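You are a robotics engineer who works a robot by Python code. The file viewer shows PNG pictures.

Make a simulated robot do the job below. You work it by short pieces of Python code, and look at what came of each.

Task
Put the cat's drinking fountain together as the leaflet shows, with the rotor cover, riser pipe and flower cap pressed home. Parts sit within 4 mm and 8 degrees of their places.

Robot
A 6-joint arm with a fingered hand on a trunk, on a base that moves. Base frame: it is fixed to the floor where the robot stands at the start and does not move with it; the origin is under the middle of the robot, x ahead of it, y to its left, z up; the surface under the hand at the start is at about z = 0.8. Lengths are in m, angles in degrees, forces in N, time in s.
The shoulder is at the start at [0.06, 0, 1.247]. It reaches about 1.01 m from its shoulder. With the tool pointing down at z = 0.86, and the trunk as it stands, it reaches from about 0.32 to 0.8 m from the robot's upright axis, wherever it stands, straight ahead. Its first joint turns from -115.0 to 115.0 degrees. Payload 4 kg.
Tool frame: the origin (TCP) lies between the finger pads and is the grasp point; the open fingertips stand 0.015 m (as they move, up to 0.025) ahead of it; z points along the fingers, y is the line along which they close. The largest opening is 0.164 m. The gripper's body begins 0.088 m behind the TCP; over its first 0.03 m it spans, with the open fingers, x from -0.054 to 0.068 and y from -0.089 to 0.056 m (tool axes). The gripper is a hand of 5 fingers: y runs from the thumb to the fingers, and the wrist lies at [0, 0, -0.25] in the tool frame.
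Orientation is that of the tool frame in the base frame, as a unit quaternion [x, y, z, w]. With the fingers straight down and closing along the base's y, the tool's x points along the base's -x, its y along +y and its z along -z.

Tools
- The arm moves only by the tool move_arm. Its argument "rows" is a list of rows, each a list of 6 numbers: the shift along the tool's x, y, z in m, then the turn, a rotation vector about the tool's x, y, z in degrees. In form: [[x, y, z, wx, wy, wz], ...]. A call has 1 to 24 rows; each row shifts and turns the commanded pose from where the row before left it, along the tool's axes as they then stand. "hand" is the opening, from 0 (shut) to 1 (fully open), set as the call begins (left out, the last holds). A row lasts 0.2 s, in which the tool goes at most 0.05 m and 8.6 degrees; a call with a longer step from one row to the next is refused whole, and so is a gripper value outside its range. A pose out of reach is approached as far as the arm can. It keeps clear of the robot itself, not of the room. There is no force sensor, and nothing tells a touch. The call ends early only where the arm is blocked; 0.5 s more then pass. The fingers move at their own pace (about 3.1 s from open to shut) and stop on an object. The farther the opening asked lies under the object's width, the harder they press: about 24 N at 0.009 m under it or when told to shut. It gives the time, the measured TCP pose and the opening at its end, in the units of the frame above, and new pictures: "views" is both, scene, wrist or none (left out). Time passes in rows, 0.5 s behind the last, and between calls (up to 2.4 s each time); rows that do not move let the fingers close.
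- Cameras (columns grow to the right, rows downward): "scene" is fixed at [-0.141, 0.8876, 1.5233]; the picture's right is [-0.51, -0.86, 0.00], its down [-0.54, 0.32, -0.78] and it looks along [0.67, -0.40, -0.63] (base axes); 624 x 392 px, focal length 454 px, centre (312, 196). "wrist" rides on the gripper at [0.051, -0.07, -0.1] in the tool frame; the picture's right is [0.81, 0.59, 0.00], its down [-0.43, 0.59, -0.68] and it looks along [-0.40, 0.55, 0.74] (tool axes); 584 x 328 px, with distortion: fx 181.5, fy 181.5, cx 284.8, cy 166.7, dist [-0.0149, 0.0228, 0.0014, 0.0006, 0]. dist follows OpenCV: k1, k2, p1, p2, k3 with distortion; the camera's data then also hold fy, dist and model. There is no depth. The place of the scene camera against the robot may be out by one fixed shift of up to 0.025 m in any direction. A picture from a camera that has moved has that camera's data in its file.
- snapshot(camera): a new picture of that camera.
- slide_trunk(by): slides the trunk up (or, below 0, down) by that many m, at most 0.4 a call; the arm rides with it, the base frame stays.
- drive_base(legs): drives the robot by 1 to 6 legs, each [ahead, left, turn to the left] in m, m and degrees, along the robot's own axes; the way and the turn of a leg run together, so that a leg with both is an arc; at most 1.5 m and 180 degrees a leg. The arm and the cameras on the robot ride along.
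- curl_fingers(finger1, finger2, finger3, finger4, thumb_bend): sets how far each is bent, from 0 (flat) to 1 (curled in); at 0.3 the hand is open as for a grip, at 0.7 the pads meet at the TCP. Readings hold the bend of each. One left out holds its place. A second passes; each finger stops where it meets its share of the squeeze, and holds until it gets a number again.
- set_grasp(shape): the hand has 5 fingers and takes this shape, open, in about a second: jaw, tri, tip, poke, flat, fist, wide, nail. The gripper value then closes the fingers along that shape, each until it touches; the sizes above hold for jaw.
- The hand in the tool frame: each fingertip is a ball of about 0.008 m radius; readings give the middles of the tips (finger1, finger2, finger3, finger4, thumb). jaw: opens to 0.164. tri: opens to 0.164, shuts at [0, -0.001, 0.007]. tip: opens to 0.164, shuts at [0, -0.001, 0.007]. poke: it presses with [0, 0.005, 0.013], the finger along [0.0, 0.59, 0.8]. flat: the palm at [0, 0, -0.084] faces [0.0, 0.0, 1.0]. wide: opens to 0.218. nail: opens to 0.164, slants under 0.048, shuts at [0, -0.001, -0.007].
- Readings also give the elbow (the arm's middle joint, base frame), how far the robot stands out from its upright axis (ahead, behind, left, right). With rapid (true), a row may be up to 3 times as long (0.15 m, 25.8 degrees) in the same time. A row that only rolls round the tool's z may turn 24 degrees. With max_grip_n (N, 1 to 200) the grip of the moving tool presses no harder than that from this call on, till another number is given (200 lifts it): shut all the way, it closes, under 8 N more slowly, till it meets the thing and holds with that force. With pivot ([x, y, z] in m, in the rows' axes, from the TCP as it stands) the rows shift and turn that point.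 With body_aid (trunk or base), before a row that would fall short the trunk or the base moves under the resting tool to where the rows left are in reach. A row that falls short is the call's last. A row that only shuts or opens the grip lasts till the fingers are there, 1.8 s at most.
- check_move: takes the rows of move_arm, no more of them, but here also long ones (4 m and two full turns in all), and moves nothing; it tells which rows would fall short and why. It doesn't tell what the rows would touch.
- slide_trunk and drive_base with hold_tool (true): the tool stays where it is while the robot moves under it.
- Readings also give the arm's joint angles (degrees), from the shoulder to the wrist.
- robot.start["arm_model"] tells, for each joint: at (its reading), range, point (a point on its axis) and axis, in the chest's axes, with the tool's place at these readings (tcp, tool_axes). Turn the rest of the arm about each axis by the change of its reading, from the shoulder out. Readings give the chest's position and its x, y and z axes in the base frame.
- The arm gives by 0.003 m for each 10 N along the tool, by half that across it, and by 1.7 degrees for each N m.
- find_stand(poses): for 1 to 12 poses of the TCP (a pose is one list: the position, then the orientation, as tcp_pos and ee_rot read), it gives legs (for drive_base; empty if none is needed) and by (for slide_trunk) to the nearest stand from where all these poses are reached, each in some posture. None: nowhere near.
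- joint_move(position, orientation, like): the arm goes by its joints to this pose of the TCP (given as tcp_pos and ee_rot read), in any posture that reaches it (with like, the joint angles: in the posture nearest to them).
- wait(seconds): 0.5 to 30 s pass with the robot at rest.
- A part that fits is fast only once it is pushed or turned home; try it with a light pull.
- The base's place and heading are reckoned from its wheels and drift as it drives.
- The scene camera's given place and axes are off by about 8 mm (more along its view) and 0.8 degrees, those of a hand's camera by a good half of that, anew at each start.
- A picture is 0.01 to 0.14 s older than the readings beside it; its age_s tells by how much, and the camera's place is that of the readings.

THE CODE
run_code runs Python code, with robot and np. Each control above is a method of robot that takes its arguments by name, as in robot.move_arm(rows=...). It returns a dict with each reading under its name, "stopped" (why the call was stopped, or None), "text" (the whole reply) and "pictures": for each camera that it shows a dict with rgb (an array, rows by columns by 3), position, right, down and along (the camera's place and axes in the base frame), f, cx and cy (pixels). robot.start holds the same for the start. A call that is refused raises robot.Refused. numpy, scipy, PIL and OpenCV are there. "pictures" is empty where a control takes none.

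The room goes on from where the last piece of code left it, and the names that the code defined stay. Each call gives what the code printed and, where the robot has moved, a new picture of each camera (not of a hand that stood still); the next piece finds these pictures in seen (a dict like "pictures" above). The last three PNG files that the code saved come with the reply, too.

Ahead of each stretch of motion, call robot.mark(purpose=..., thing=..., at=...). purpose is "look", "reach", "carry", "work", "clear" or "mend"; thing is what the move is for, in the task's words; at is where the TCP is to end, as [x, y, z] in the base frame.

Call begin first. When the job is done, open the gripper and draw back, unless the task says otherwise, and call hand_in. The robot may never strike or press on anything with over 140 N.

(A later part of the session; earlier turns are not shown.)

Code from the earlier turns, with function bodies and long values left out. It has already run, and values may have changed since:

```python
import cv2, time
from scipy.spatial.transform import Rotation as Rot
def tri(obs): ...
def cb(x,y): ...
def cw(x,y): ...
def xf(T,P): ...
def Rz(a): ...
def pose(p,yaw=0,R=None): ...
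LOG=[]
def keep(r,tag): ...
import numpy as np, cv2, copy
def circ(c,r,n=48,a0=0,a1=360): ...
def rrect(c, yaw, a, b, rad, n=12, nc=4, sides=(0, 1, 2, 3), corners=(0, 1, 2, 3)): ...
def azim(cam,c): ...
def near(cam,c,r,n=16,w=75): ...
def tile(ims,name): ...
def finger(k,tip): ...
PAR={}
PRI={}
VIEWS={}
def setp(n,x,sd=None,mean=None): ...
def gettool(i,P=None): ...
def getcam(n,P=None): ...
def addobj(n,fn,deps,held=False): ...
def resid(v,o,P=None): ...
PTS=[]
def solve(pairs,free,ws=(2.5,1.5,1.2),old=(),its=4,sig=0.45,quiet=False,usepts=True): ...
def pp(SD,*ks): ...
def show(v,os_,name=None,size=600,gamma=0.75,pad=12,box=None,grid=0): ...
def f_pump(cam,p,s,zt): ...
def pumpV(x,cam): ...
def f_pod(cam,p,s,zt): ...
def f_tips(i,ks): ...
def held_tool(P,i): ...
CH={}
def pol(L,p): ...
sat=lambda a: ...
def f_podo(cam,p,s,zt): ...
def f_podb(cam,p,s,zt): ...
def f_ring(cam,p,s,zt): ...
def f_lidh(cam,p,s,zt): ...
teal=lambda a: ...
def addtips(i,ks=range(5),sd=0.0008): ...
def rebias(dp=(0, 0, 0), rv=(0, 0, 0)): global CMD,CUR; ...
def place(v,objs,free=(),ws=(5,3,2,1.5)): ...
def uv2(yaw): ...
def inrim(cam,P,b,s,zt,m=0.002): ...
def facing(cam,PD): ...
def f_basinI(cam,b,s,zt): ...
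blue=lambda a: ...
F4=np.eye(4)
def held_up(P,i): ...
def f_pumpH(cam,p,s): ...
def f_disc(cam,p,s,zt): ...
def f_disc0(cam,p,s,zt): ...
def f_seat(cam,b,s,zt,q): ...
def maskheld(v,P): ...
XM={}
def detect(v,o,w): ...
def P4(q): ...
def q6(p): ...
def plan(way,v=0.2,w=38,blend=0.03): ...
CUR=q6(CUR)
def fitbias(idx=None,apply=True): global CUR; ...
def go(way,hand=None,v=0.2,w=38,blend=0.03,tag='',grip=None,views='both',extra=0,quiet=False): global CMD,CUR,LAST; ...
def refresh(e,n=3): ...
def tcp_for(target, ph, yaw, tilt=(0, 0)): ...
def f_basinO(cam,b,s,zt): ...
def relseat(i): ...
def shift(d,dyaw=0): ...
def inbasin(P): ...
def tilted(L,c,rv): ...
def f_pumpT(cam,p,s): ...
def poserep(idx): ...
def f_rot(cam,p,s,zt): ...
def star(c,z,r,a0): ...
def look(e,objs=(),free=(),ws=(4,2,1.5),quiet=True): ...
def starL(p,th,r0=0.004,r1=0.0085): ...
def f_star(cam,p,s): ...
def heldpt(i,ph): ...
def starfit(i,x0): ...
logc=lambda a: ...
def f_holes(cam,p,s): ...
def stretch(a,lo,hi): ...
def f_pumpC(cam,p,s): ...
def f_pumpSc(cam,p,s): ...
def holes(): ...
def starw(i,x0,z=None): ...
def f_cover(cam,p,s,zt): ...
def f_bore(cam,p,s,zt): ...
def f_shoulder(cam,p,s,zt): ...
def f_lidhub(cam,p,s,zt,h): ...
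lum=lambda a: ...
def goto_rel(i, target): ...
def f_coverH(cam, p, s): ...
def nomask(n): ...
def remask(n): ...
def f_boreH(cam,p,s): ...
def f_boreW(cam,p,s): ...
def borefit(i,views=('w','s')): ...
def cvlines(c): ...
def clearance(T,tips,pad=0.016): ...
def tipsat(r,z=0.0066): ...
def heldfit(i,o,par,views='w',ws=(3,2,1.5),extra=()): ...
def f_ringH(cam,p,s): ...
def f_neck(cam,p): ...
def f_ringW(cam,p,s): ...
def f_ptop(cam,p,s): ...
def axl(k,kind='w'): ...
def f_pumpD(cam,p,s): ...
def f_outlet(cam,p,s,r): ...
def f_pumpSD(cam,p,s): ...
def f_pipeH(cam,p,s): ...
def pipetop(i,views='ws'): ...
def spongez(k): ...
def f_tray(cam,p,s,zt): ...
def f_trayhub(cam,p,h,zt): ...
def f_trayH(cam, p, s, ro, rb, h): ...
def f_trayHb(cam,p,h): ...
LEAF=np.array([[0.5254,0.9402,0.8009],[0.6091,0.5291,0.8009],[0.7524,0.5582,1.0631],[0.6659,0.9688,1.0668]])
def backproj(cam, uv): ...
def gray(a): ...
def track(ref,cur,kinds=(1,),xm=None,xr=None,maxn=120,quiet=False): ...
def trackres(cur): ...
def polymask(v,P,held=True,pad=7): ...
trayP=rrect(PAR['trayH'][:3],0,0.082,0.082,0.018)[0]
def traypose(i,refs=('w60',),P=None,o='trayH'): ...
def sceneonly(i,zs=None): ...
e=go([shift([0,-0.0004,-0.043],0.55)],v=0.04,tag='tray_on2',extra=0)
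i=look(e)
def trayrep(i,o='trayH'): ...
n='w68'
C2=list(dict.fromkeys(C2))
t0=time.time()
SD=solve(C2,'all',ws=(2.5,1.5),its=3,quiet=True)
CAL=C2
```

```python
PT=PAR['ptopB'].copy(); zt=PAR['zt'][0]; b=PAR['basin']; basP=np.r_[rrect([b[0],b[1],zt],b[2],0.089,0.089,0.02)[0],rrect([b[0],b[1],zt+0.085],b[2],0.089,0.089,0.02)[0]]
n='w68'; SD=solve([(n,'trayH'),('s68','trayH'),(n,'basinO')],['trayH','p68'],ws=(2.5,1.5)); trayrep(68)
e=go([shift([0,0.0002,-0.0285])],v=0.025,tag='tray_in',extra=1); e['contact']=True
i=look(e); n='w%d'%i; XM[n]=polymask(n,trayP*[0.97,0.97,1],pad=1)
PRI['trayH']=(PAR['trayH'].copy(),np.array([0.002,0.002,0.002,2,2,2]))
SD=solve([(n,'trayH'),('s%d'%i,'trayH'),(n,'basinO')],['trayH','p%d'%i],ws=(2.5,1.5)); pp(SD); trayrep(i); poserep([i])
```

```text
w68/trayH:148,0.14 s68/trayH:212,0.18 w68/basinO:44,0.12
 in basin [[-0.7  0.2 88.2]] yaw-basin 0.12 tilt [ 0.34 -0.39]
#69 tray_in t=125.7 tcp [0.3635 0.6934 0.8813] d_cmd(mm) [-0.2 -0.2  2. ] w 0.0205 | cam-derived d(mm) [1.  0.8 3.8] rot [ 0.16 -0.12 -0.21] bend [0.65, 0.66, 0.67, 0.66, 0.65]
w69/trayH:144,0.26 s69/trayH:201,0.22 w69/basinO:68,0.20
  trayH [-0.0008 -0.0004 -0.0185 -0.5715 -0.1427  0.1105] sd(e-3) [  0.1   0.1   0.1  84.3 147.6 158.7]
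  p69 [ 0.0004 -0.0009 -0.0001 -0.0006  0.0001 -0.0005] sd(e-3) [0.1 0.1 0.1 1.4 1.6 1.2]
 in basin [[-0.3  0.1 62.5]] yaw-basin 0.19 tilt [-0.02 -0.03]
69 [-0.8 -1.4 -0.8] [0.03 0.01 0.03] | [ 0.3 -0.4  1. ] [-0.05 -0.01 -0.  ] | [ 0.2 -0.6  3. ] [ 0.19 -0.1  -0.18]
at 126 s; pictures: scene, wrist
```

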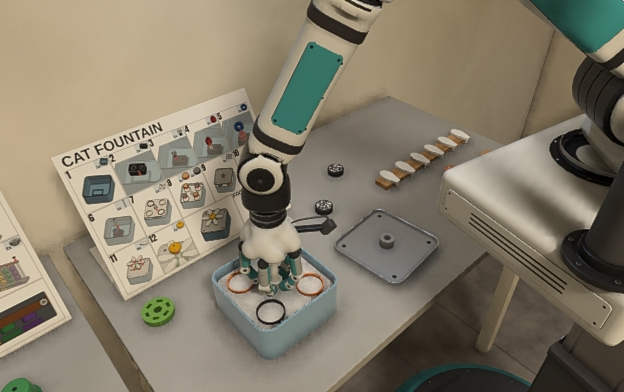

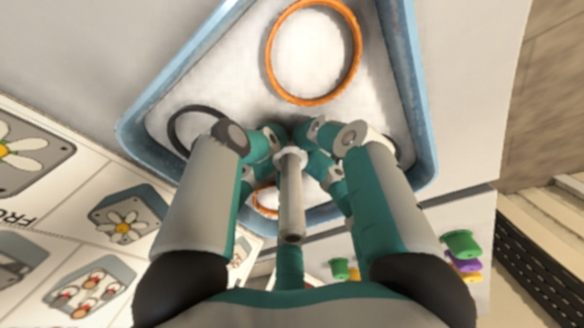

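```python
robot.mark(purpose='clear',thing='filter tray',at=[CUR[0],CUR[1],0.97])
e=go([shift([0,0,0.0022])],v=0.02,hand=0.25,tag='tray_open',extra=2,views='none'); e['contact']=True; print(e['r']['width'])
e=go([shift([0,0,0.088])],v=0.12,tag='tray_left')
i=look(e,['basinO'])
setp('trayB',[*PAR['basin'][:2],zt+0.0625,PAR['basin'][2]-90,0,0],[0.002,0.002,0.002,2,0.3,0.3])
def f_trayB(cam,p,s,ro,rb,h):
    L=f_trayH(cam,p,s,ro,rb,h)[1:]; return [m[:3]+(inrim(cam,m[0],PAR['basin'],PAR['basinS'],PAR['zt']),) for m in L]
addobj('trayB',f_trayB,['trayB','trayS','rOS','rBS','trayHubS']); CH['trayB']=CH['trayH']
SD=solve([('w%d'%i,'trayB'),('s%d'%i,'trayB'),('w%d'%i,'basinO'),('w%d'%i,'ptopB')],['trayB','p%d'%i],ws=(2.5,1.5)); pp(SD); print(inbasin(PAR['trayB'][:3]))
tile([show('w%d'%i,['trayB'],size=600,gamma=1.1),show('s%d'%i,['trayB'],size=600,pad=12)],'a.png')
robot.mark(purpose='reach',thing='black filter pod',at=[*PAR['bl2'],0.819])
r=robot.set_grasp(shape='tri'); print(r['text']); keep(r,'tri')
```

```text
#70 tray_open t=126.9 tcp [0.3637 0.6937 0.881 ] d_cmd(mm) [ 0.   0.1 -0.5] w 0.0434 bend [0.6, 0.6, 0.61, 0.6, 0.59]
0.0434
#71 tray_left t=129.2 tcp [0.3638 0.6926 0.9678] d_cmd(mm) [ 0.1 -1.  -1.7] w 0.0414 | cam-derived d(mm) [ 0.5  1.1 -0.4] rot [ 0.18 -0.17 -0.2 ] bend [0.6, 0.6, 0.6, 0.6, 0.6]
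w71/basinO:56,0.11
 tool [0.3633 0.6931 0.9683] minus cmd [-0.3 -0.5 -1.2] rot [ 0.17 -0.11 -0.23]
w71/trayB:153,0.23 s71/trayB:223,0.23 w71/basinO:56,0.10 w71/ptopB:16,0.29
  trayB [ 0.3633  0.6925  0.8635 11.352  -0.0233 -0.0192] sd(e-3) [  0.2   0.1   0.3 132.9 191.1 194.5]
  p71 [ 0.0008 -0.0005  0.0007 -0.0004  0.0005  0.0001] sd(e-3) [0.1 0.1 0.2 1.5 1.4 1.4]
[[-0.2194 -0.1054 62.1724]]
time: 130.1
tcp_pos: [0.3638, 0.6926, 0.9679]
ee_rot: [-0.104, 0.995, 0.001, 0.0]
width: 0.1551
shape: tri
bend: [0.11, 0.31, 0.31, 0.11, 0.32]
fingertips: [[0.1085, -0.0348, -0.0059], [0.0505, 0.0702, 0.0073], [-0.0516, 0.0705, 0.0078], [-0.107, -0.0352, -0.0059], [0.0009, -0.0885, 0.0073]]
joint angles: [-58.4, 32.3, 0.0, 111.9, 0.2, 35.6, -43.5]
elbow: [0.2224, 0.4609, 1.5265]
trunk travel left (down, up): [-0.775, 0.215]
robot x, y, heading: [0.0474, 0.2722, 0.2]
stands out: [0.441, 0.328, 0.512, 0.312]
chest position: [0.048, 0.2739, 1.246]
chest axes: [[1.0, 0.0017, -0.0007], [-0.0017, 1.0, -0.0025], [0.0007, 0.0025, 1.0]]
at 130 s; pictures: scene, wrist, a.png
```

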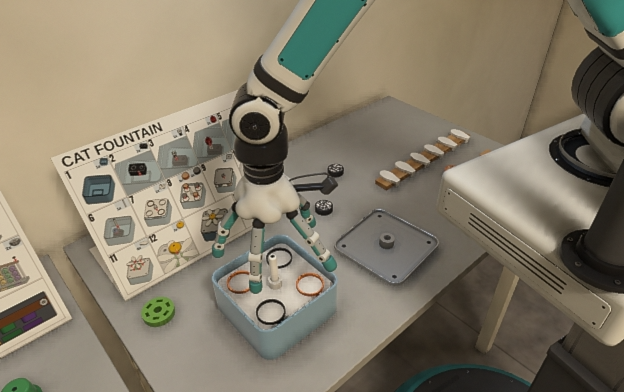

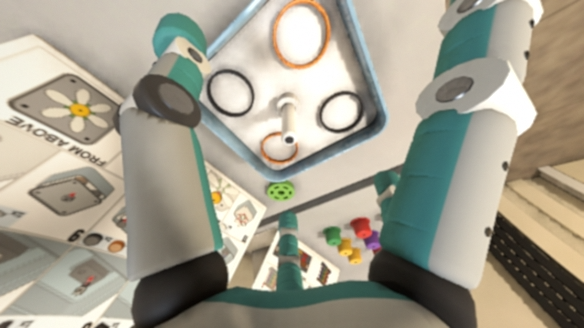

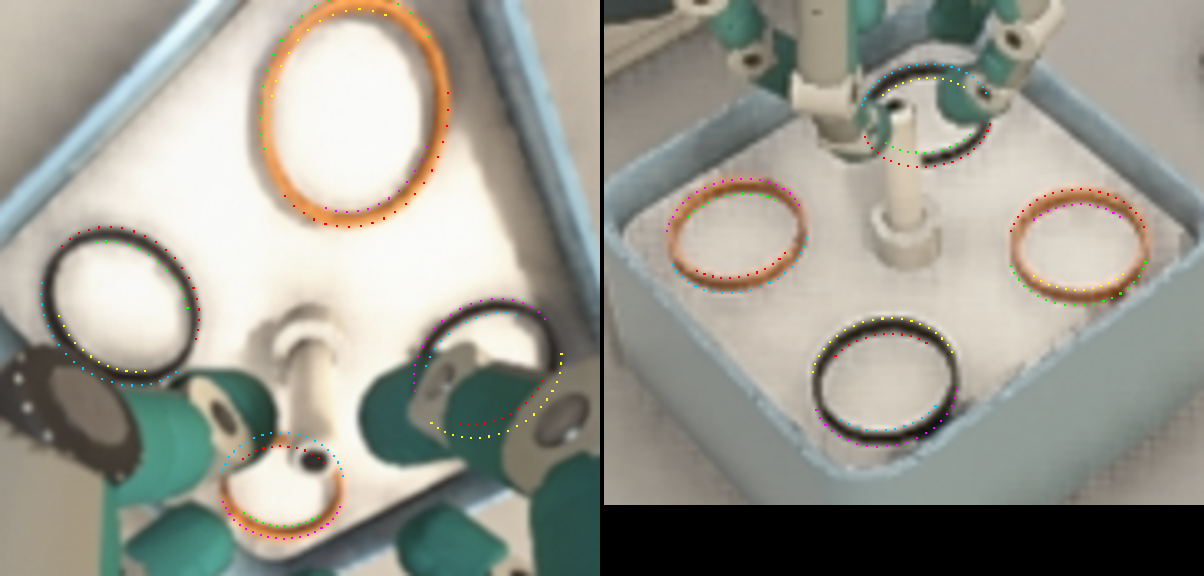

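```python
from scipy.spatial import cKDTree
fitbias(); s0=getcam('s0'); zt=PAR['zt'][0]
PETC=np.array([s0.onz(cb(*p)-0.5,zt+0.019) for p in[(535,458),(628,402),(718,352),(803,302),(885,255),(962,205)]]); print(PETC)
CAP,er=tri([(getcam('w1'),cw(677,912)-0.5),(getcam('w61'),(339.5,250)),(getcam('w64'),(341,257))]); print('cap',CAP,er)
def cylpts(c,r,z0,z1,st=0.003):
    P=[circ((c[0],c[1],z),r,max(8,int(6.3*r/st)))[0] for z in np.linspace(z0,z1,max(2,int((z1-z0)/st)))]
    P+=[circ((c[0],c[1],z1),q,max(4,int(6.3*q/st)))[0] for q in np.arange(st/2,r,st)]
    return np.concatenate(P)
def boxpts(c,yaw,a,b,z0,z1,st=0.003):
    g=np.stack(np.meshgrid(np.linspace(-a,a,int(2*a/st)+2),np.linspace(-b,b,int(2*b/st)+2),np.linspace(z0,z1,int((z1-z0)/st)+2)),-1).reshape(-1,3)
    g=g[(np.abs(g[:,0])>a-1e-6)|(np.abs(g[:,1])>b-1e-6)|(g[:,2]>z1-1e-6)]
    return g@Rz(yaw).T+[c[0],c[1],0]
OB={}
g=np.stack(np.meshgrid(np.linspace(0,1,100),np.linspace(0,1,75)),-1).reshape(-1,2)
OB['leaflet']=(LEAF[0]*(1-g[:,:1])+LEAF[1]*g[:,:1])*(1-g[:,1:])+(LEAF[3]*(1-g[:,:1])+LEAF[2]*g[:,:1])*g[:,1:]
b=PAR['basin']
OB['basin']=np.concatenate([rrect([b[0],b[1],zt+z],b[2],a,a,a-0.0635,n=60,nc=16)[0] for z in np.arange(0.002,0.0835,0.003) for a in(0.087,0.0835)])
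OB['pipe']=cylpts(PT,0.007,zt+0.06,PT[2]); OB['trayhub']=cylpts(PT,0.0133,zt+0.06,zt+0.080)
OB['lid']=np.r_[boxpts(PAR['lid'],PAR['lid'][2],0.088,0.088,zt,zt+0.012),cylpts(PAR['lid'],0.0155,zt,zt+0.025)]
for k in('or1','or2','bl1','bl2'): OB[k]=cylpts(PAR[k],0.022,zt,zt+0.0135)
for j,p in enumerate(PETC): OB['pet%d'%j]=boxpts(p,11.5,0.03,0.013,zt,zt+0.02)
OB['rack']=boxpts(PETC.mean(0),101.5,0.175,0.016,zt,zt+0.012); OB['holder']=boxpts((0.5085,-0.038),11.5,0.019,0.019,zt,zt+0.015)
OB['cap']=cylpts(CAP,0.018,zt,zt+0.02); OB['hub']=cylpts(PAR['hub'],0.03,zt,zt+0.012)
KD={}
def handpts(tips):
    B=[]
    for k in range(5):
        J=finger(k,tips[k])
        for i_,(r0,r1) in enumerate([(0.010,0.013),(0.011,0.0105),(0.010,0.0085)]):
            for t in np.linspace(0,1,10 if i_==0 else 7): B.append([*(J[i_]*(1-t)+J[i_+1]*t),r0*(1-t)+r1*t,k])
    B+=[[0.051,-0.07,-0.103,0.02,5],[0,0,-0.135,0.056,6],[0,0,-0.2,0.045,6],[0,0,-0.26,0.055,6]]
    return np.array(B)
def clear(T,tips,skip=(),B=None):
    B=handpts(tips) if B is None else B; P=xf(T,B[:,:3]); best=(9,None,None)
    for n,o in OB.items():
        if n in skip: continue
        if n not in KD or KD[n][0] is not o: KD[n]=(o,cKDTree(o))
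        d=KD[n][1].query(P)[0]-B[:,3]; j=d.argmin()
        if d[j]<best[0]: best=(d[j],n,int(B[j,4]))
    return round(best[0]*1e3,1),best[1],best[2]
def tritips(r,z=0.0066):
    t=tipsat(r,z); t[0]=[0.108,-0.035,-0.006]; t[3]=[-0.108,-0.035,-0.006]; return t
B=handpts(tritips(0.036))
for k in('bl2','bl1','or1','or2'):
    print(k,PAR[k],[(y,)+clear(pose([*PAR[k],zt+0.017],y),None,[k],B)[:2] for y in range(-150,110,15)])
def ring(az): a=np.radians(PAR['trayB'][3]+az); return np.array([PAR['trayB'][0]+0.0634*np.cos(a),PAR['trayB'][1]+0.0634*np.sin(a),zt+0.065])
for y,az in((56,-45),(137,45),(-34,-135),(-124,135)):
    print(y,[(r_,dz,clear(pose(ring(az)+[0,0,dz],y),tritips(r_))) for r_ in(0.0285,0.032) for dz in(0.019,0.022)])
```

```text
[[ 0.5676  0.2649  0.8203]
 [ 0.5794  0.2043  0.8203]
 [ 0.5888  0.1448  0.8203]
 [ 0.5998  0.0842  0.8203]
 [ 0.6102  0.0236  0.8203]
 [ 0.6245 -0.0401  0.8203]]
cap [0.8042 0.4966 0.8072] [array([-0.1,  0.1]), array([-0.1,  0.2]), array([ 0.2, -0.4])]
bl2 [0.5622 0.4649] [(-150, np.float64(-8.2), 'leaflet'), (-135, np.float64(-6.0), 'leaflet'), (-120, np.float64(2.6), 'lid'), (-105, np.float64(6.0), 'lid'), (-90, np.float64(25.7), 'lid'), (-75, np.float64(25.4), 'leaflet'), (-60, np.float64(28.4), 'leaflet'), (-45, np.float64(10.3), 'lid'), (-30, np.float64(2.5), 'lid'), (-15, np.float64(2.6), 'lid'), (0, np.float64(2.6), 'lid'), (15, np.float64(2.5), 'lid'), (30, np.float64(2.5), 'lid'), (45, np.float64(12.1), 'lid'), (60, np.float64(-6.3), 'leaflet'), (75, np.float64(-6.7), 'leaflet'), (90, np.float64(5.6), 'leaflet'), (105, np.float64(25.0), 'bl1')]
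bl1 [0.6768 0.3578] [(-150, np.float64(39.7), 'rack'), (-135, np.float64(12.5), 'rack'), (-120, np.float64(-5.1), 'pet0'), (-105, np.float64(7.8), 'pet0'), (-90, np.float64(34.6), 'pet0'), (-75, np.float64(25.0), 'bl2'), (-60, np.float64(14.9), 'bl2'), (-45, np.float64(27.8), 'bl2'), (-30, np.float64(52.6), 'pet0'), (-15, np.float64(57.2), 'rack'), (0, np.float64(28.4), 'rack'), (15, np.float64(6.1), 'rack'), (30, np.float64(-3.3), 'pet0'), (45, np.float64(17.3), 'pet0'), (60, np.float64(44.2), 'pet1'), (75, np.float64(52.5), 'cap'), (90, np.float64(48.0), 'pet0'), (105, np.float64(48.8), 'pet0')]
or1 [0.508  0.0982] [(-150, np.float64(1.3), 'pet1'), (-135, np.float64(-5.3), 'pet1'), (-120, np.float64(5.8), 'pet3'), (-105, np.float64(2.2), 'pet2'), (-90, np.float64(2.7), 'pet2'), (-75, np.float64(0.8), 'holder'), (-60, np.float64(0.3), 'pet3'), (-45, np.float64(8.1), 'pet3'), (-30, np.float64(-5.5), 'pet4'), (-15, np.float64(-5.3), 'pet4'), (0, np.float64(2.3), 'or2'), (15, np.float64(-5.2), 'pet3'), (30, np.float64(5.9), 'rack'), (45, np.float64(-5.4), 'pet2'), (60, np.float64(2.6), 'rack'), (75, np.float64(-4.9), 'pet1'), (90, np.float64(-2.4), 'pet1'), (105, np.float64(5.6), 'pet4')]
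or2 [0.4222 0.0789] [(-150, np.float64(24.9), 'or1'), (-135, np.float64(14.4), 'or1'), (-120, np.float64(8.2), 'or1'), (-105, np.float64(8.6), 'or1'), (-90, np.float64(15.4), 'or1'), (-75, np.float64(22.6), 'or1'), (-60, np.float64(12.7), 'or1'), (-45, np.float64(6.2), 'holder'), (-30, np.float64(8.5), 'holder'), (-15, np.float64(17.3), 'or1'), (0, np.float64(27.8), 'or1'), (15, np.float64(9.5), 'or1'), (30, np.float64(1.7), 'or1'), (45, np.float64(8.2), 'or1'), (60, np.float64(26.1), 'or1'), (75, np.float64(18.3), 'or1'), (90, np.float64(10.0), 'or1'), (105, np.float64(2.2), 'holder')]
56 [(0.0285, 0.019, (np.float64(-4.6), 'basin', 4)), (0.0285, 0.022, (np.float64(-2.2), 'basin', 4)), (0.032, 0.019, (np.float64(-5.9), 'basin', 4)), (0.032, 0.022, (np.float64(-3.3), 'basin', 4))]
137 [(0.0285, 0.019, (np.float64(-5.1), 'basin', 4)), (0.0285, 0.022, (np.float64(-2.5), 'basin', 4)), (0.032, 0.019, (np.float64(-6.1), 'basin', 4)), (0.032, 0.022, (np.float64(-3.5), 'basin', 4))]
-34 [(0.0285, 0.019, (np.float64(-4.6), 'basin', 4)), (0.0285, 0.022, (np.float64(-2.1), 'basin', 4)), (0.032, 0.019, (np.float64(-6.0), 'basin', 4)), (0.032, 0.022, (np.float64(-3.3), 'basin', 4))]
-124 [(0.0285, 0.019, (np.float64(-4.4), 'basin', 4)), (0.0285, 0.022, (np.float64(-2.0), 'basin', 4)), (0.032, 0.019, (np.float64(-5.9), 'basin', 4)), (0.032, 0.022, (np.float64(-3.1), 'basin', 4))]
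at 130 s; pictures: none, as the robot has not moved
```

```python
c=PAR['or2']; robot.mark(purpose='reach',thing='orange filter pod',at=[c[0],c[1],0.819])
e=go([(0.46,0.42,0.96,26),(c[0],c[1],0.92,45),(c[0],c[1],0.862,45)],v=0.22,blend=0.05,hand=0.34,tag='or2_above',extra=1)
i=look(e); print(np.array(e['r']['fingertips'])); n='w%d'%i
new=[(n,'or2'),(n,'or1'),(n,'lidh'),(n,'lidhub')]
SD=solve(new,['p%d'%i,'or2','orS'],ws=(4,2,1.5),old=[p for p in CAL if p[1] in('or1','or2')]); pp(SD)
print('tool minus pod',((gettool(i)[:3,3]-[*PAR['or2'],zt])*1e3).round(1))
show(n,['or2'],'a.png',size=600)
```

```text
#73 or2_above t=134.6 tcp [0.4235 0.0768 0.8599] d_cmd(mm) [ 1.3 -2.1 -2.1] w 0.0554 | cam-derived d(mm) [ 0.2 -0.7  0.4] rot [-0.07  0.07 -0.07] bend [0.0, 0.57, 0.57, 0.0, 0.57]
[[ 0.113  -0.0365 -0.0107]
 [ 0.0212  0.029   0.0063]
 [-0.0211  0.0294  0.0058]
 [-0.1126 -0.0369 -0.0113]
 [ 0.0004 -0.0362  0.0074]]
w73/or2:31,0.39 w73/or1:0,0.00 w73/lidh:34,0.24 w73/lidhub:0,0.00
  p73 [ 0.0004 -0.0014 -0.0002  0.001  -0.0001 -0.0007] sd(e-3) [0.3 0.4 0.4 1.4 1.5 1.2]
  or2 [0.4217 0.0796] sd(e-3) [0.3 0.3]
  orS [0.022  0.0137] sd(e-3) [0.1 0.3]
tool minus pod [ 1.6 -3.  60.4]
at 135 s; pictures: scene, wrist, a.png
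```

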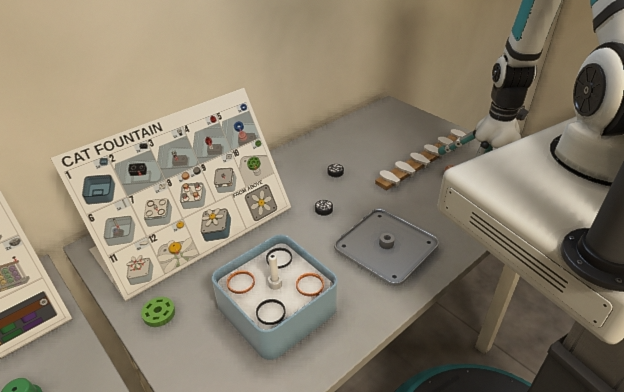

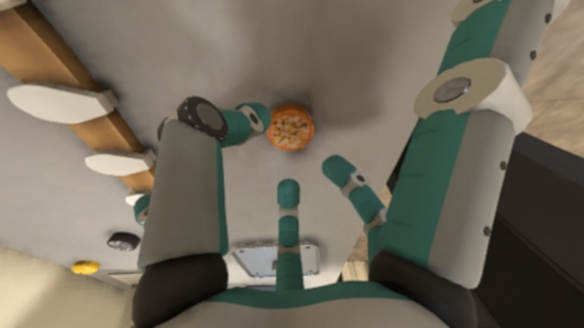

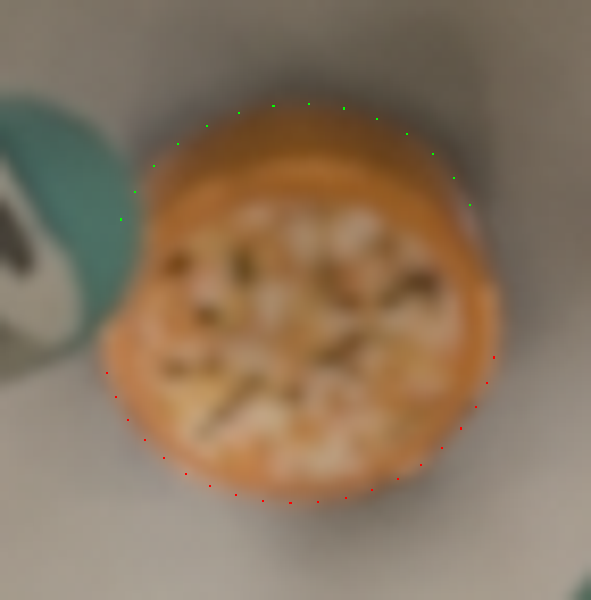

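```python
def f_podH(cam,p,s):
    # p: middle of the top, tilt; s: radius, height
    a=azim(cam,p[:2]); L=[circ(p[:3],s[0],44,a+62,a+298)+(1,),near(cam,(p[0],p[1],p[2]-s[1]),s[2],16,65)+(1,)]
    return tilted(L,p[:3],p[3:5])
def f_podHt(cam,p,s): return tilted([near(cam,p[:3],s[0],14,55)+(1,)],p[:3],p[3:5])
setp('podS',[0.0217,0.0137,0.0213],[0.0005,0.0005,0.001])
def podpick(name,i,zg=0.0178):
    c=PAR[name]; d=goto_rel(i,[c[0],c[1],zt+zg])
    e=go([shift(d*[1,1,0.4]),shift(d)],v=0.07,blend=0.004,tag=name+'_down',views='none')
    e=go([],hand=0,grip=8,tag=name+'_grip',extra=2,views='none'); e['contact']=True; z0=e['r']['tcp_pos'][2]; print(np.array(e['r']['fingertips'])[[1,2,4]]); return z0
def podheld(i,orange,x0,views='w'):
    setp('podH',x0,[0.004,0.004,0.001,2,2]); addobj('podH',f_podH,['podH','podS'],held_up); addobj('podHt',f_podHt,['podH','podS'],held_up)
    CH['podH']=sat if orange else (lambda a:-100*np.log(a.mean(-1)+25)); CH['podHt']=lambda a:100*np.log(a.mean(-1)+10)
    prs=[(k+str(i),'podH') for k in views]+([('w%d'%i,'podHt')] if orange else [])
    SD=solve(prs,['podH'],ws=(4,2.5,1.5)); pp(SD)
z0=podpick('or2',i)
tgt=ring(45); robot.mark(purpose='carry',thing='orange filter pod',at=[tgt[0],tgt[1],0.888])
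e=go([shift([0,0,0.03])],v=0.07,tag='or2_lift',extra=1); i=look(e); print(np.array(e['r']['fingertips'])[[1,2,4]])
podheld(i,True,[0,0,zt+0.0137-z0-0.0005,0,0]); show('w%d'%i,['podH','podHt'],'a.png',size=600)
```

```text
#74 or2_down t=135.9 tcp [0.4187 0.0802 0.8168] d_cmd(mm) [-1.8 -1.6 -2.6] w 0.0554 bend [0.0, 0.57, 0.57, 0.0, 0.57]
#75 or2_grip t=137.6 tcp [0.4187 0.0803 0.8171] d_cmd(mm) [-1.8 -1.5 -2.3] w 0.0393 bend [0.14, 0.61, 0.6, 0.15, 0.61]
[[ 0.0157  0.0228  0.0066]
 [-0.0171  0.023   0.0071]
 [-0.0002 -0.0271  0.0072]]
#76 or2_lift t=139.0 tcp [0.4194 0.0803 0.8474] d_cmd(mm) [-1.1 -1.5 -2. ] w 0.0398 | cam-derived d(mm) [ 0.1  0.4 -0.3] rot [-0.08 -0.    0.07] bend [0.23, 0.61, 0.6, 0.18, 0.61]
[[ 0.0157  0.0228  0.0066]
 [-0.0166  0.024   0.006 ]
 [-0.0002 -0.0271  0.0072]]
w76/podH:36,0.15 w76/podHt:3,0.11
  podH [ 0.0003  0.0007 -0.0047 -0.9688  0.5188] sd(e-3) [  0.2   0.2   0.4 674.6 682.8]
at 139 s; pictures: scene, wrist, a.png
```

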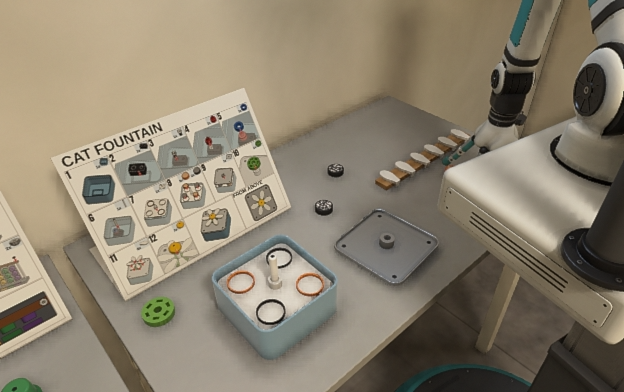

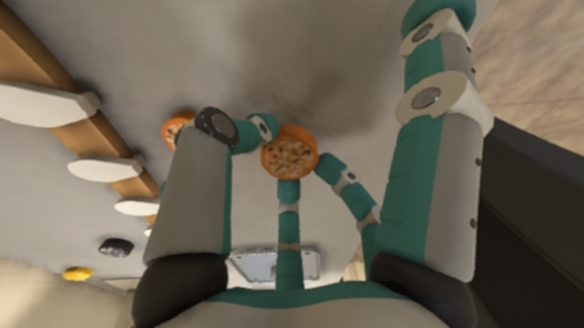

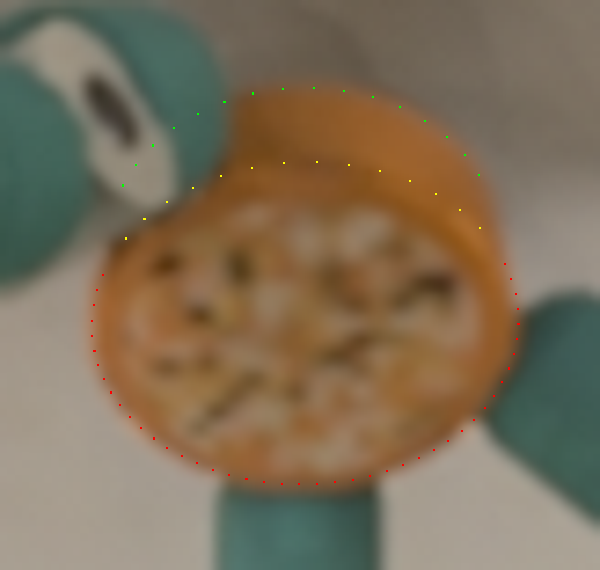

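```python
for k in(72,73,74,75,76): print(k,LOG[k]['r']['time'],np.array(LOG[k]['r']['fingertips'])[[0,3]].tolist(),LOG[k]['r']['bend'])
```

```text
72 130.1 [[0.1085, -0.0348, -0.0059], [-0.107, -0.0352, -0.0059]] [0.11, 0.31, 0.31, 0.11, 0.32]
73 134.6 [[0.113, -0.0365, -0.0107], [-0.1126, -0.0369, -0.0113]] [0.0, 0.57, 0.57, 0.0, 0.57]
74 135.9 [[0.113, -0.0365, -0.0107], [-0.1126, -0.0369, -0.0113]] [0.0, 0.57, 0.57, 0.0, 0.57]
75 137.6 [[0.1029, -0.0327, -0.0022], [-0.1009, -0.0334, -0.0009]] [0.14, 0.61, 0.6, 0.15, 0.61]
76 139.0 [[0.0933, -0.0297, 0.0033], [-0.0966, -0.0325, 0.0022]] [0.23, 0.61, 0.6, 0.18, 0.61]
at 139 s; pictures: none, as the robot has not moved
```

```python
def podpose(az,yaw,dz,tilt=5):
    t=ring(az); dirc=np.r_[PAR['trayB'][:2]-t[:2],0]; dirc/=np.linalg.norm(dirc)
    p=PAR['podH']; ph=np.array([p[0],p[1],p[2]-PAR['podS'][1]])
    return tcp_for(t+[0,0,dz],ph,yaw,(-dirc[1]*tilt,dirc[0]*tilt))
def podrel(i,az):
    p=PAR['podH']; R=Rot.from_rotvec([p[3],p[4],0],degrees=True).as_matrix(); c=heldpt(i,p[:3]+R@[0,0,-PAR['podS'][1]]); d=c-ring(az)
    print(' pod bottom minus pocket (mm)',(d*1e3).round(1),'hand clearance',clear(gettool(i),LOG[i]['r']['fingertips'])); return d
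def podP(): p=PAR['podH']; return np.r_[circ(p[:3],0.0225,24)[0],circ(p[:3]-[0,0,0.014],0.0225,24)[0]]
DONE=[]
def podlook(e,az,orange):
    i=look(e); n='w%d'%i; XM[n]=polymask(n,podP(),pad=3)|polymask(n,OB['pipe'],False,pad=3)
    for a in DONE: XM[n]|=polymask(n,cylpts(ring(a),0.023,zt+0.065,zt+0.08),False,pad=5)
    SD=solve([(n,'trayB'),(n,'basinO')],['p%d'%i],ws=(4,2.5,1.5))
    podheld(i,orange,PAR['podH']); print(' idle',np.array(e['r']['fingertips'])[[0,3]].tolist()); return i,podrel(i,az)
q=podpose(45,137,0.020)
e=go([(0.44,0.16,0.94,55),(0.47,0.45,0.985,100),(q[0]+0.012,q[1],0.985,137),(q[0],q[1],q[2]+0.02,137,q[4],q[5]),q],v=0.2,blend=0.03,tag='or2_over',extra=1)
i,d=podlook(e,45,True)
show('w%d'%i,['trayB','basinO','podH'],'a.png',size=1000,box=(100,40,480,290),gamma=1.0)
```

```text
#77 or2_over t=144.4 tcp [0.3992 0.7425 0.9059] d_cmd(mm) [ 0.9 -1.7  1.3] w 0.0401 | cam-derived d(mm) [ 0.2 -0.3  3.3] rot [ 0.11  0.09 -0.17] bend [0.27, 0.61, 0.6, 0.17, 0.6]
w77/trayB:57,0.18 w77/basinO:41,0.15
w77/podH:32,0.19 w77/podHt:9,0.19
  podH [ 0.0008  0.0012 -0.0051 -3.208   1.086 ] sd(e-3) [  0.2   0.3   0.4 556.4 558.7]
 idle [[0.0904, -0.0298, 0.005], [-0.0994, -0.0315, 0.0007]]
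 pod bottom minus pocket (mm) [-0.3 -0.2 21.2] hand clearance (np.float64(7.1), 'pipe', 1)
at 144 s; pictures: scene, wrist, a.png
```

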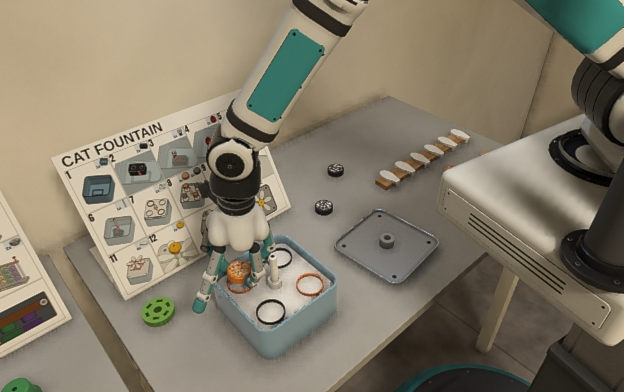

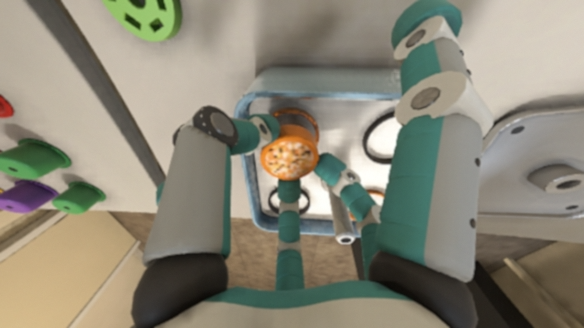

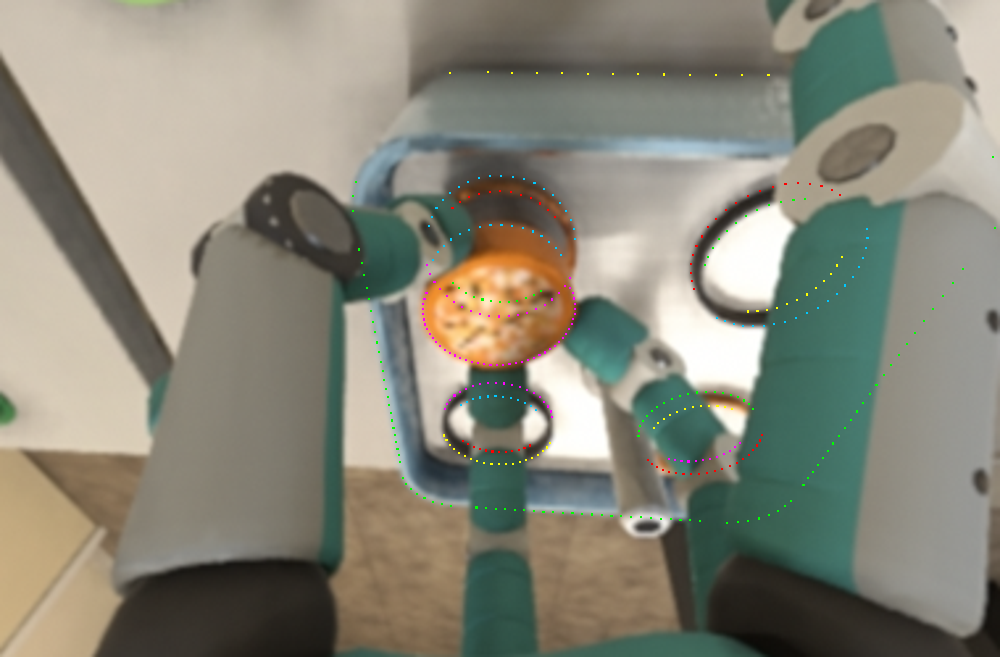

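```python
e=go([shift([-d[0],-d[1],0.0055-d[2]])],v=0.03,tag='or2_low',extra=1)
i,d=podlook(e,45,True)
tile([show('w%d'%i,['trayB','podH'],size=600,box=(240,100,340,195),gamma=0.8),show('s%d'%i,['trayB','podH'],size=600,box=(215,255,265,305),gamma=0.8)],'a.png')
```

```text
#78 or2_low t=145.7 tcp [0.399  0.745  0.8895] d_cmd(mm) [0.4 0.6 0.6] w 0.0407 | cam-derived d(mm) [-0.4  0.4  2.8] rot [ 0.03  0.   -0.17] bend [0.27, 0.61, 0.6, 0.17, 0.6]
w78/trayB:36,0.12 w78/basinO:46,0.24
w78/podH:31,0.23 w78/podHt:8,0.10
  podH [ 0.0015  0.0017 -0.0064 -0.816  -0.371 ] sd(e-3) [  0.2   0.3   0.4 668.3 588.3]
 idle [[0.0904, -0.0298, 0.005], [-0.0994, -0.0315, 0.0007]]
 pod bottom minus pocket (mm) [-1.2  0.6  3.5] hand clearance (np.float64(3.1), 'basin', 4)
at 146 s; pictures: scene, wrist, a.png
```

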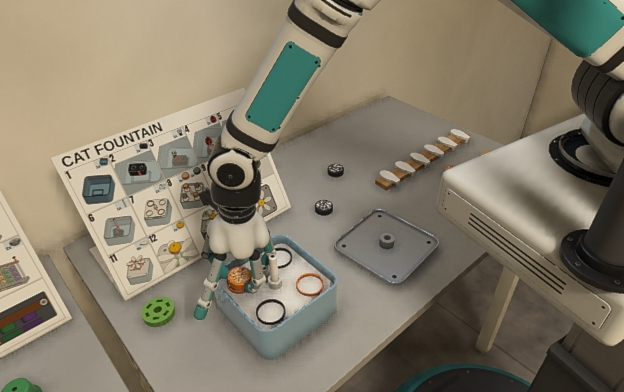

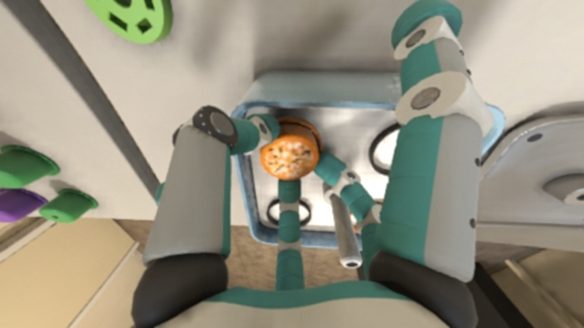

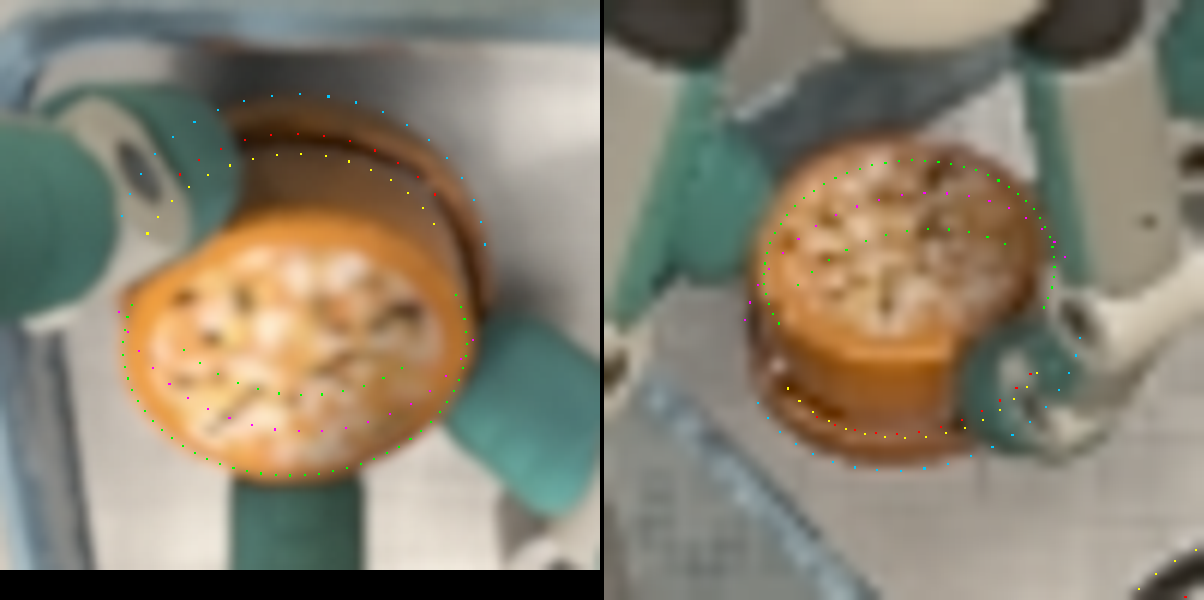

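```python
def podrelease(az,orange,dz=-0.002,dxy=(0,0)):
    e=go([shift([*dxy,dz])],v=0.02,tag='pod_set',views='none'); e['contact']=True
    robot.mark(purpose='clear',thing=('orange' if orange else 'black')+' filter pod',at=[CUR[0],CUR[1],0.98])
    e=go([],hand=0.29,tag='pod_open',extra=1,views='none'); e['contact']=True
    q=CUR.copy(); q[2]+=0.03; q2=CUR.copy(); q2[2]=0.975; q2[4:]=0
    e=go([q,q2],v=0.12,blend=0.01,hand=0.34,tag='pod_left'); DONE.append(az)
    i=look(e); n='w%d'%i; XM[n]=polymask(n,OB['pipe'],False,pad=3)
    for a in DONE: XM[n]|=polymask(n,cylpts(ring(a),0.023,zt+0.065,zt+0.08),False,pad=3)
    SD=solve([(n,'trayB'),(n,'basinO')],['p%d'%i],ws=(4,2.5,1.5)); XM[n]=polymask(n,OB['pipe'],False,pad=3)
    t=ring(az); setp('podW',[t[0],t[1],t[2]+0.0137,0,0],[0.002,0.002,0.003,4,4])
    def f(cam,p,s): return tilted([circ(p[:3],0.0178,36)+(1,)],p[:3],p[3:5])
    addobj('podW',f,['podW','podS']); CH['podW']=(lambda a:a[...,2]) if orange else (lambda a:a.mean(-1))
    def f2(cam,p,s): return tilted([circ(p[:3],s[0],40)],p[:3],p[3:5])
    addobj('podV',f2,['podW','podS'])
    ims=[show(k+str(i),['podV'],size=450,pad=10 if k=='w' else 6,gamma=0.8) for k in 'ws']; tile(ims,'a.png'); return i
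i=podrelease(45,True)
```

```text
#79 pod_set t=146.2 tcp [0.3993 0.7434 0.8889] d_cmd(mm) [ 0.7 -1.   2. ] w 0.0411 bend [0.27, 0.61, 0.6, 0.17, 0.6]
#80 pod_open t=147.7 tcp [0.3991 0.7437 0.8879] d_cmd(mm) [ 0.5 -0.7  1. ] w 0.0467 bend [0.19, 0.59, 0.59, 0.15, 0.58]
#81 pod_left t=149.4 tcp [0.399  0.7433 0.9743] d_cmd(mm) [ 0.4 -1.1 -0.7] w 0.0560 | cam-derived d(mm) [ 0.4 -0.2  0.8] rot [ 0.05  0.16 -0.25] bend [0.0, 0.56, 0.56, 0.11, 0.56]
w81/trayB:174,0.28 w81/basinO:77,0.21
at 149 s; pictures: scene, wrist, a.png
```

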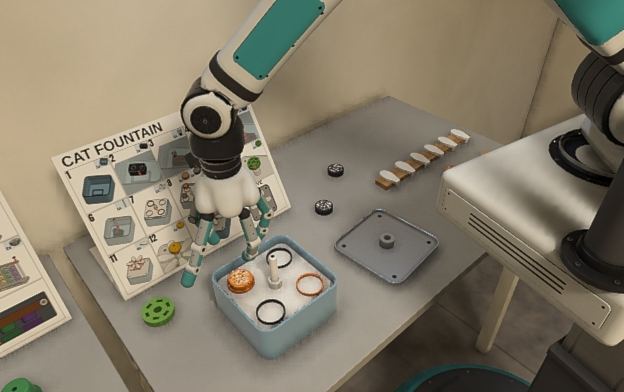

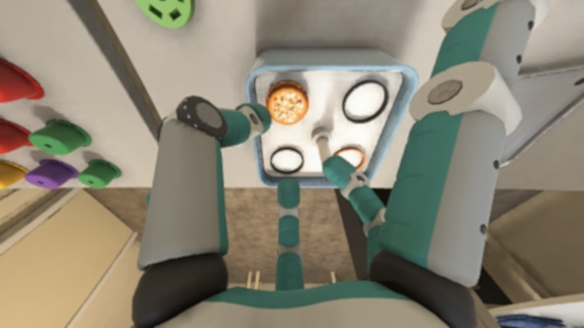

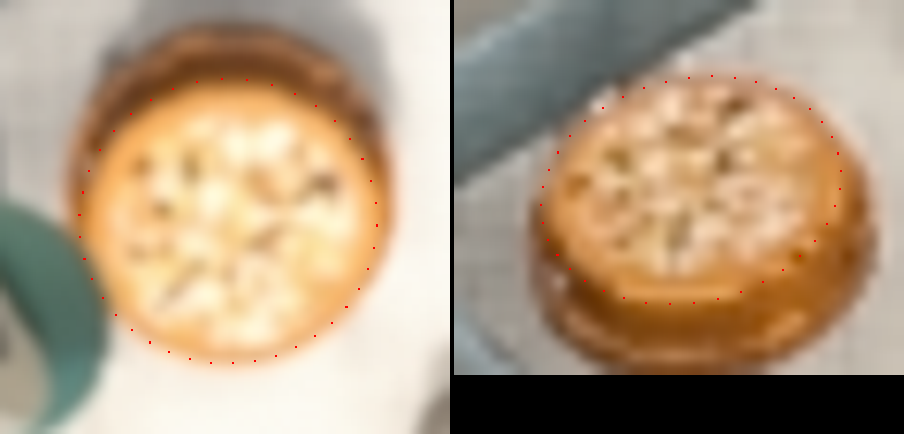

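```python
def pathclear(way,tips,skip=(),extra=None,**kw):
    Q=plan(way,**kw); Q=np.concatenate([Q,(Q[1:]+Q[:-1])/2]); B=handpts(tips)
    if extra is not None: B=np.r_[B,extra]
    return min((clear(P4(q),None,skip,B)+(q[:4].round(3).tolist(),) for q in Q),key=lambda t:t[0])
def tritips(r,z=0.0066):
    t=tipsat(r,z); t[0]=[0.113,-0.0365,-0.011]; t[3]=[-0.113,-0.0365,-0.011]; return t
OB['or2']=cylpts(ring(45),0.022,zt+0.065,zt+0.079)
def podreach(name,way,label):
    c=PAR[name]; robot.mark(purpose='reach',thing=label,at=[c[0],c[1],0.819])
    cl=pathclear(way,tritips(0.036),blend=0.05); print('path',cl); assert cl[0]>8
    e=go(way,v=0.22,blend=0.05,hand=0.34,tag=name+'_above',extra=1)
    i=look(e); n='w%d'%i
    SD=solve([(n,name)],[name],ws=(5,3,2,1.5)); print('tool minus pod',((gettool(i)[:3,3]-[*PAR[name],zt])*1e3).round(1))
    return i,show(n,[name],size=450)
c=PAR['bl1']
i,im=podreach('bl1',[(0.47,0.52,0.975,100),(c[0]-0.02,c[1],0.93,60),(c[0],c[1],0.862,60)],'black filter pod'); im.save('a.png')
```

```text
path (np.float64(21.9), 'pipe', 2, [0.416, 0.691, 0.975, 128.129])
#82 bl1_above t=152.5 tcp [0.6778 0.3562 0.8623] d_cmd(mm) [ 1.  -1.6  0.3] w 0.0560 | cam-derived d(mm) [ 0.9 -0.4  0.5] rot [0.19 0.06 0.05] bend [0.0, 0.56, 0.56, 0.11, 0.56]
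w82/bl1:28,0.13
tool minus pod [ 1.3 -1.1 61. ]
at 153 s; pictures: scene, wrist, a.png
```

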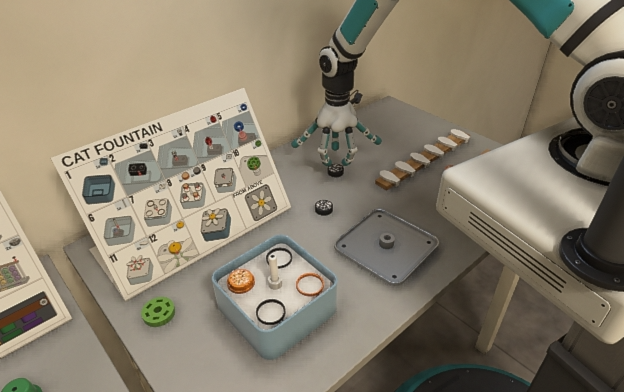

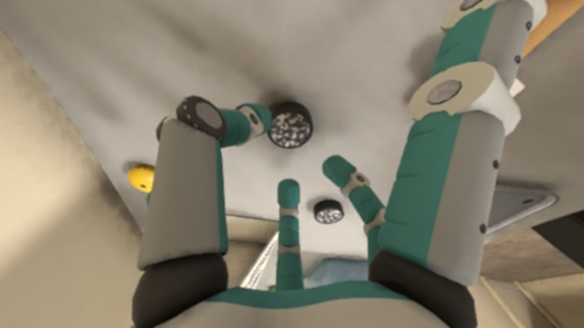

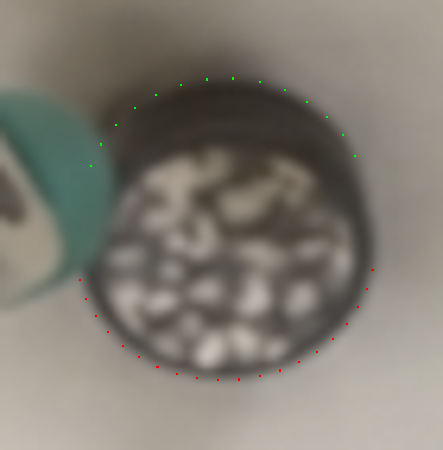

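```python
print(PAR['blS'])
def f_podHb(cam,p,s):
    a=azim(cam,p[:2]); L=[circ(p[:3],s[0],44,a+80,a+280)+(1,),near(cam,(p[0],p[1],p[2]-s[1]),s[2],16,65)+(1,)]
    return tilted(L,p[:3],p[3:5])
def podheld(i,orange,x0,views='ws',zs=0.001):
    setp('podH',x0,[0.004,0.004,zs,1.5,1.5]); addobj('podH',f_podH if orange else f_podHb,['podH','podS'],held_up); addobj('podHt',f_podHt,['podH','podS'],held_up)
    CH['podH']=sat if orange else (lambda a:-a.mean(-1)); CH['podHt']=lambda a:100*np.log(a.mean(-1)+10)
    prs=[(k+str(i),'podH') for k in views]+([('w%d'%i,'podHt')] if orange else [])
    SD=solve(prs,['podH'],ws=(4,2.5,1.5)); pp(SD)
def podlook(e,az,orange,fit=True):
    i=look(e); n='w%d'%i; XM[n]=polymask(n,podP(),pad=3)|polymask(n,OB['pipe'],False,pad=3)
    for a in DONE: XM[n]|=polymask(n,cylpts(ring(a),0.023,zt+0.065,zt+0.08),False,pad=5)
    SD=solve([(n,'trayB'),(n,'basinO')],['p%d'%i],ws=(4,2.5,1.5))
    if fit: podheld(i,orange,PAR['podH'],'w',0.0004)
    return i,podrel(i,az)
def podcarry(way,label,az):
    t=ring(az); robot.mark(purpose='carry',thing=label,at=[t[0],t[1],0.888])
    ex=np.array([[*xf(F4,p),0.008,7] for p in circ((0,0,-0.011),0.015,8)[0]])
    tp=np.array(LAST['fingertips']); cl=pathclear(way,tp,skip=[SK],extra=ex,blend=0.03); print('path',cl); assert cl[0]>3
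    return go(way,v=0.2,blend=0.03,tag='pod_over',extra=1)
z0=podpick('bl1',i); SK='bl1'
PAR['podH']=np.array([0.0003,0.0007,zt+0.0137-z0-0.0005,0,0])
q=podpose(-45,56,0.020)
e=podcarry([(CUR[0],CUR[1],0.90,60),(q[0]+0.05,q[1]-0.08,0.975,57),(q[0],q[1],0.965,56,q[4]/2,q[5]/2),(q[0],q[1],q[2]+0.02,56,q[4],q[5]),q],'black filter pod',-45)
i,d=podlook(e,-45,False)
tile([show('w%d'%i,['trayB','basinO','podH'],size=800,box=(180,60,420,260),gamma=0.8),show('s%d'%i,['podH'],size=450,gamma=0.8)],'a.png')
```

```text
[0.0218 0.0132]
#83 bl1_down t=153.9 tcp [0.6768 0.3568 0.8181] d_cmd(mm) [ 1.3 -2.1 -0.7] w 0.0560 bend [0.0, 0.56, 0.56, 0.11, 0.56]
#84 bl1_grip t=155.6 tcp [0.6768 0.3568 0.8182] d_cmd(mm) [ 1.3 -2.1 -0.6] w 0.0404 bend [0.16, 0.61, 0.61, 0.15, 0.6]
[[ 0.0164  0.0218  0.0059]
 [-0.016   0.0219  0.007 ]
 [ 0.0001 -0.0279  0.0057]]
path (np.float64(15.3), 'basin', 4, [0.415, 0.658, 0.904, 56.0])
#85 pod_over t=159.2 tcp [0.4165 0.6559 0.904 ] d_cmd(mm) [ 1.2 -1.7  0.3] w 0.0397 | cam-derived d(mm) [1.1 0.8 1. ] rot [0.35 0.19 0.15] bend [0.17, 0.61, 0.61, 0.17, 0.6]
w85/trayB:45,0.32 w85/basinO:21,0.36
w85/podH:29,0.09
  podH [-0.0003 -0.0008 -0.004  -0.1586  0.7658] sd(e-3) [  0.2   0.2   0.3 972.9 835.3]
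 pod bottom minus pocket (mm) [ 2.3 -2.4 20.8] hand clearance (np.float64(15.0), 'basin', 4)
at 159 s; pictures: scene, wrist, a.png
```

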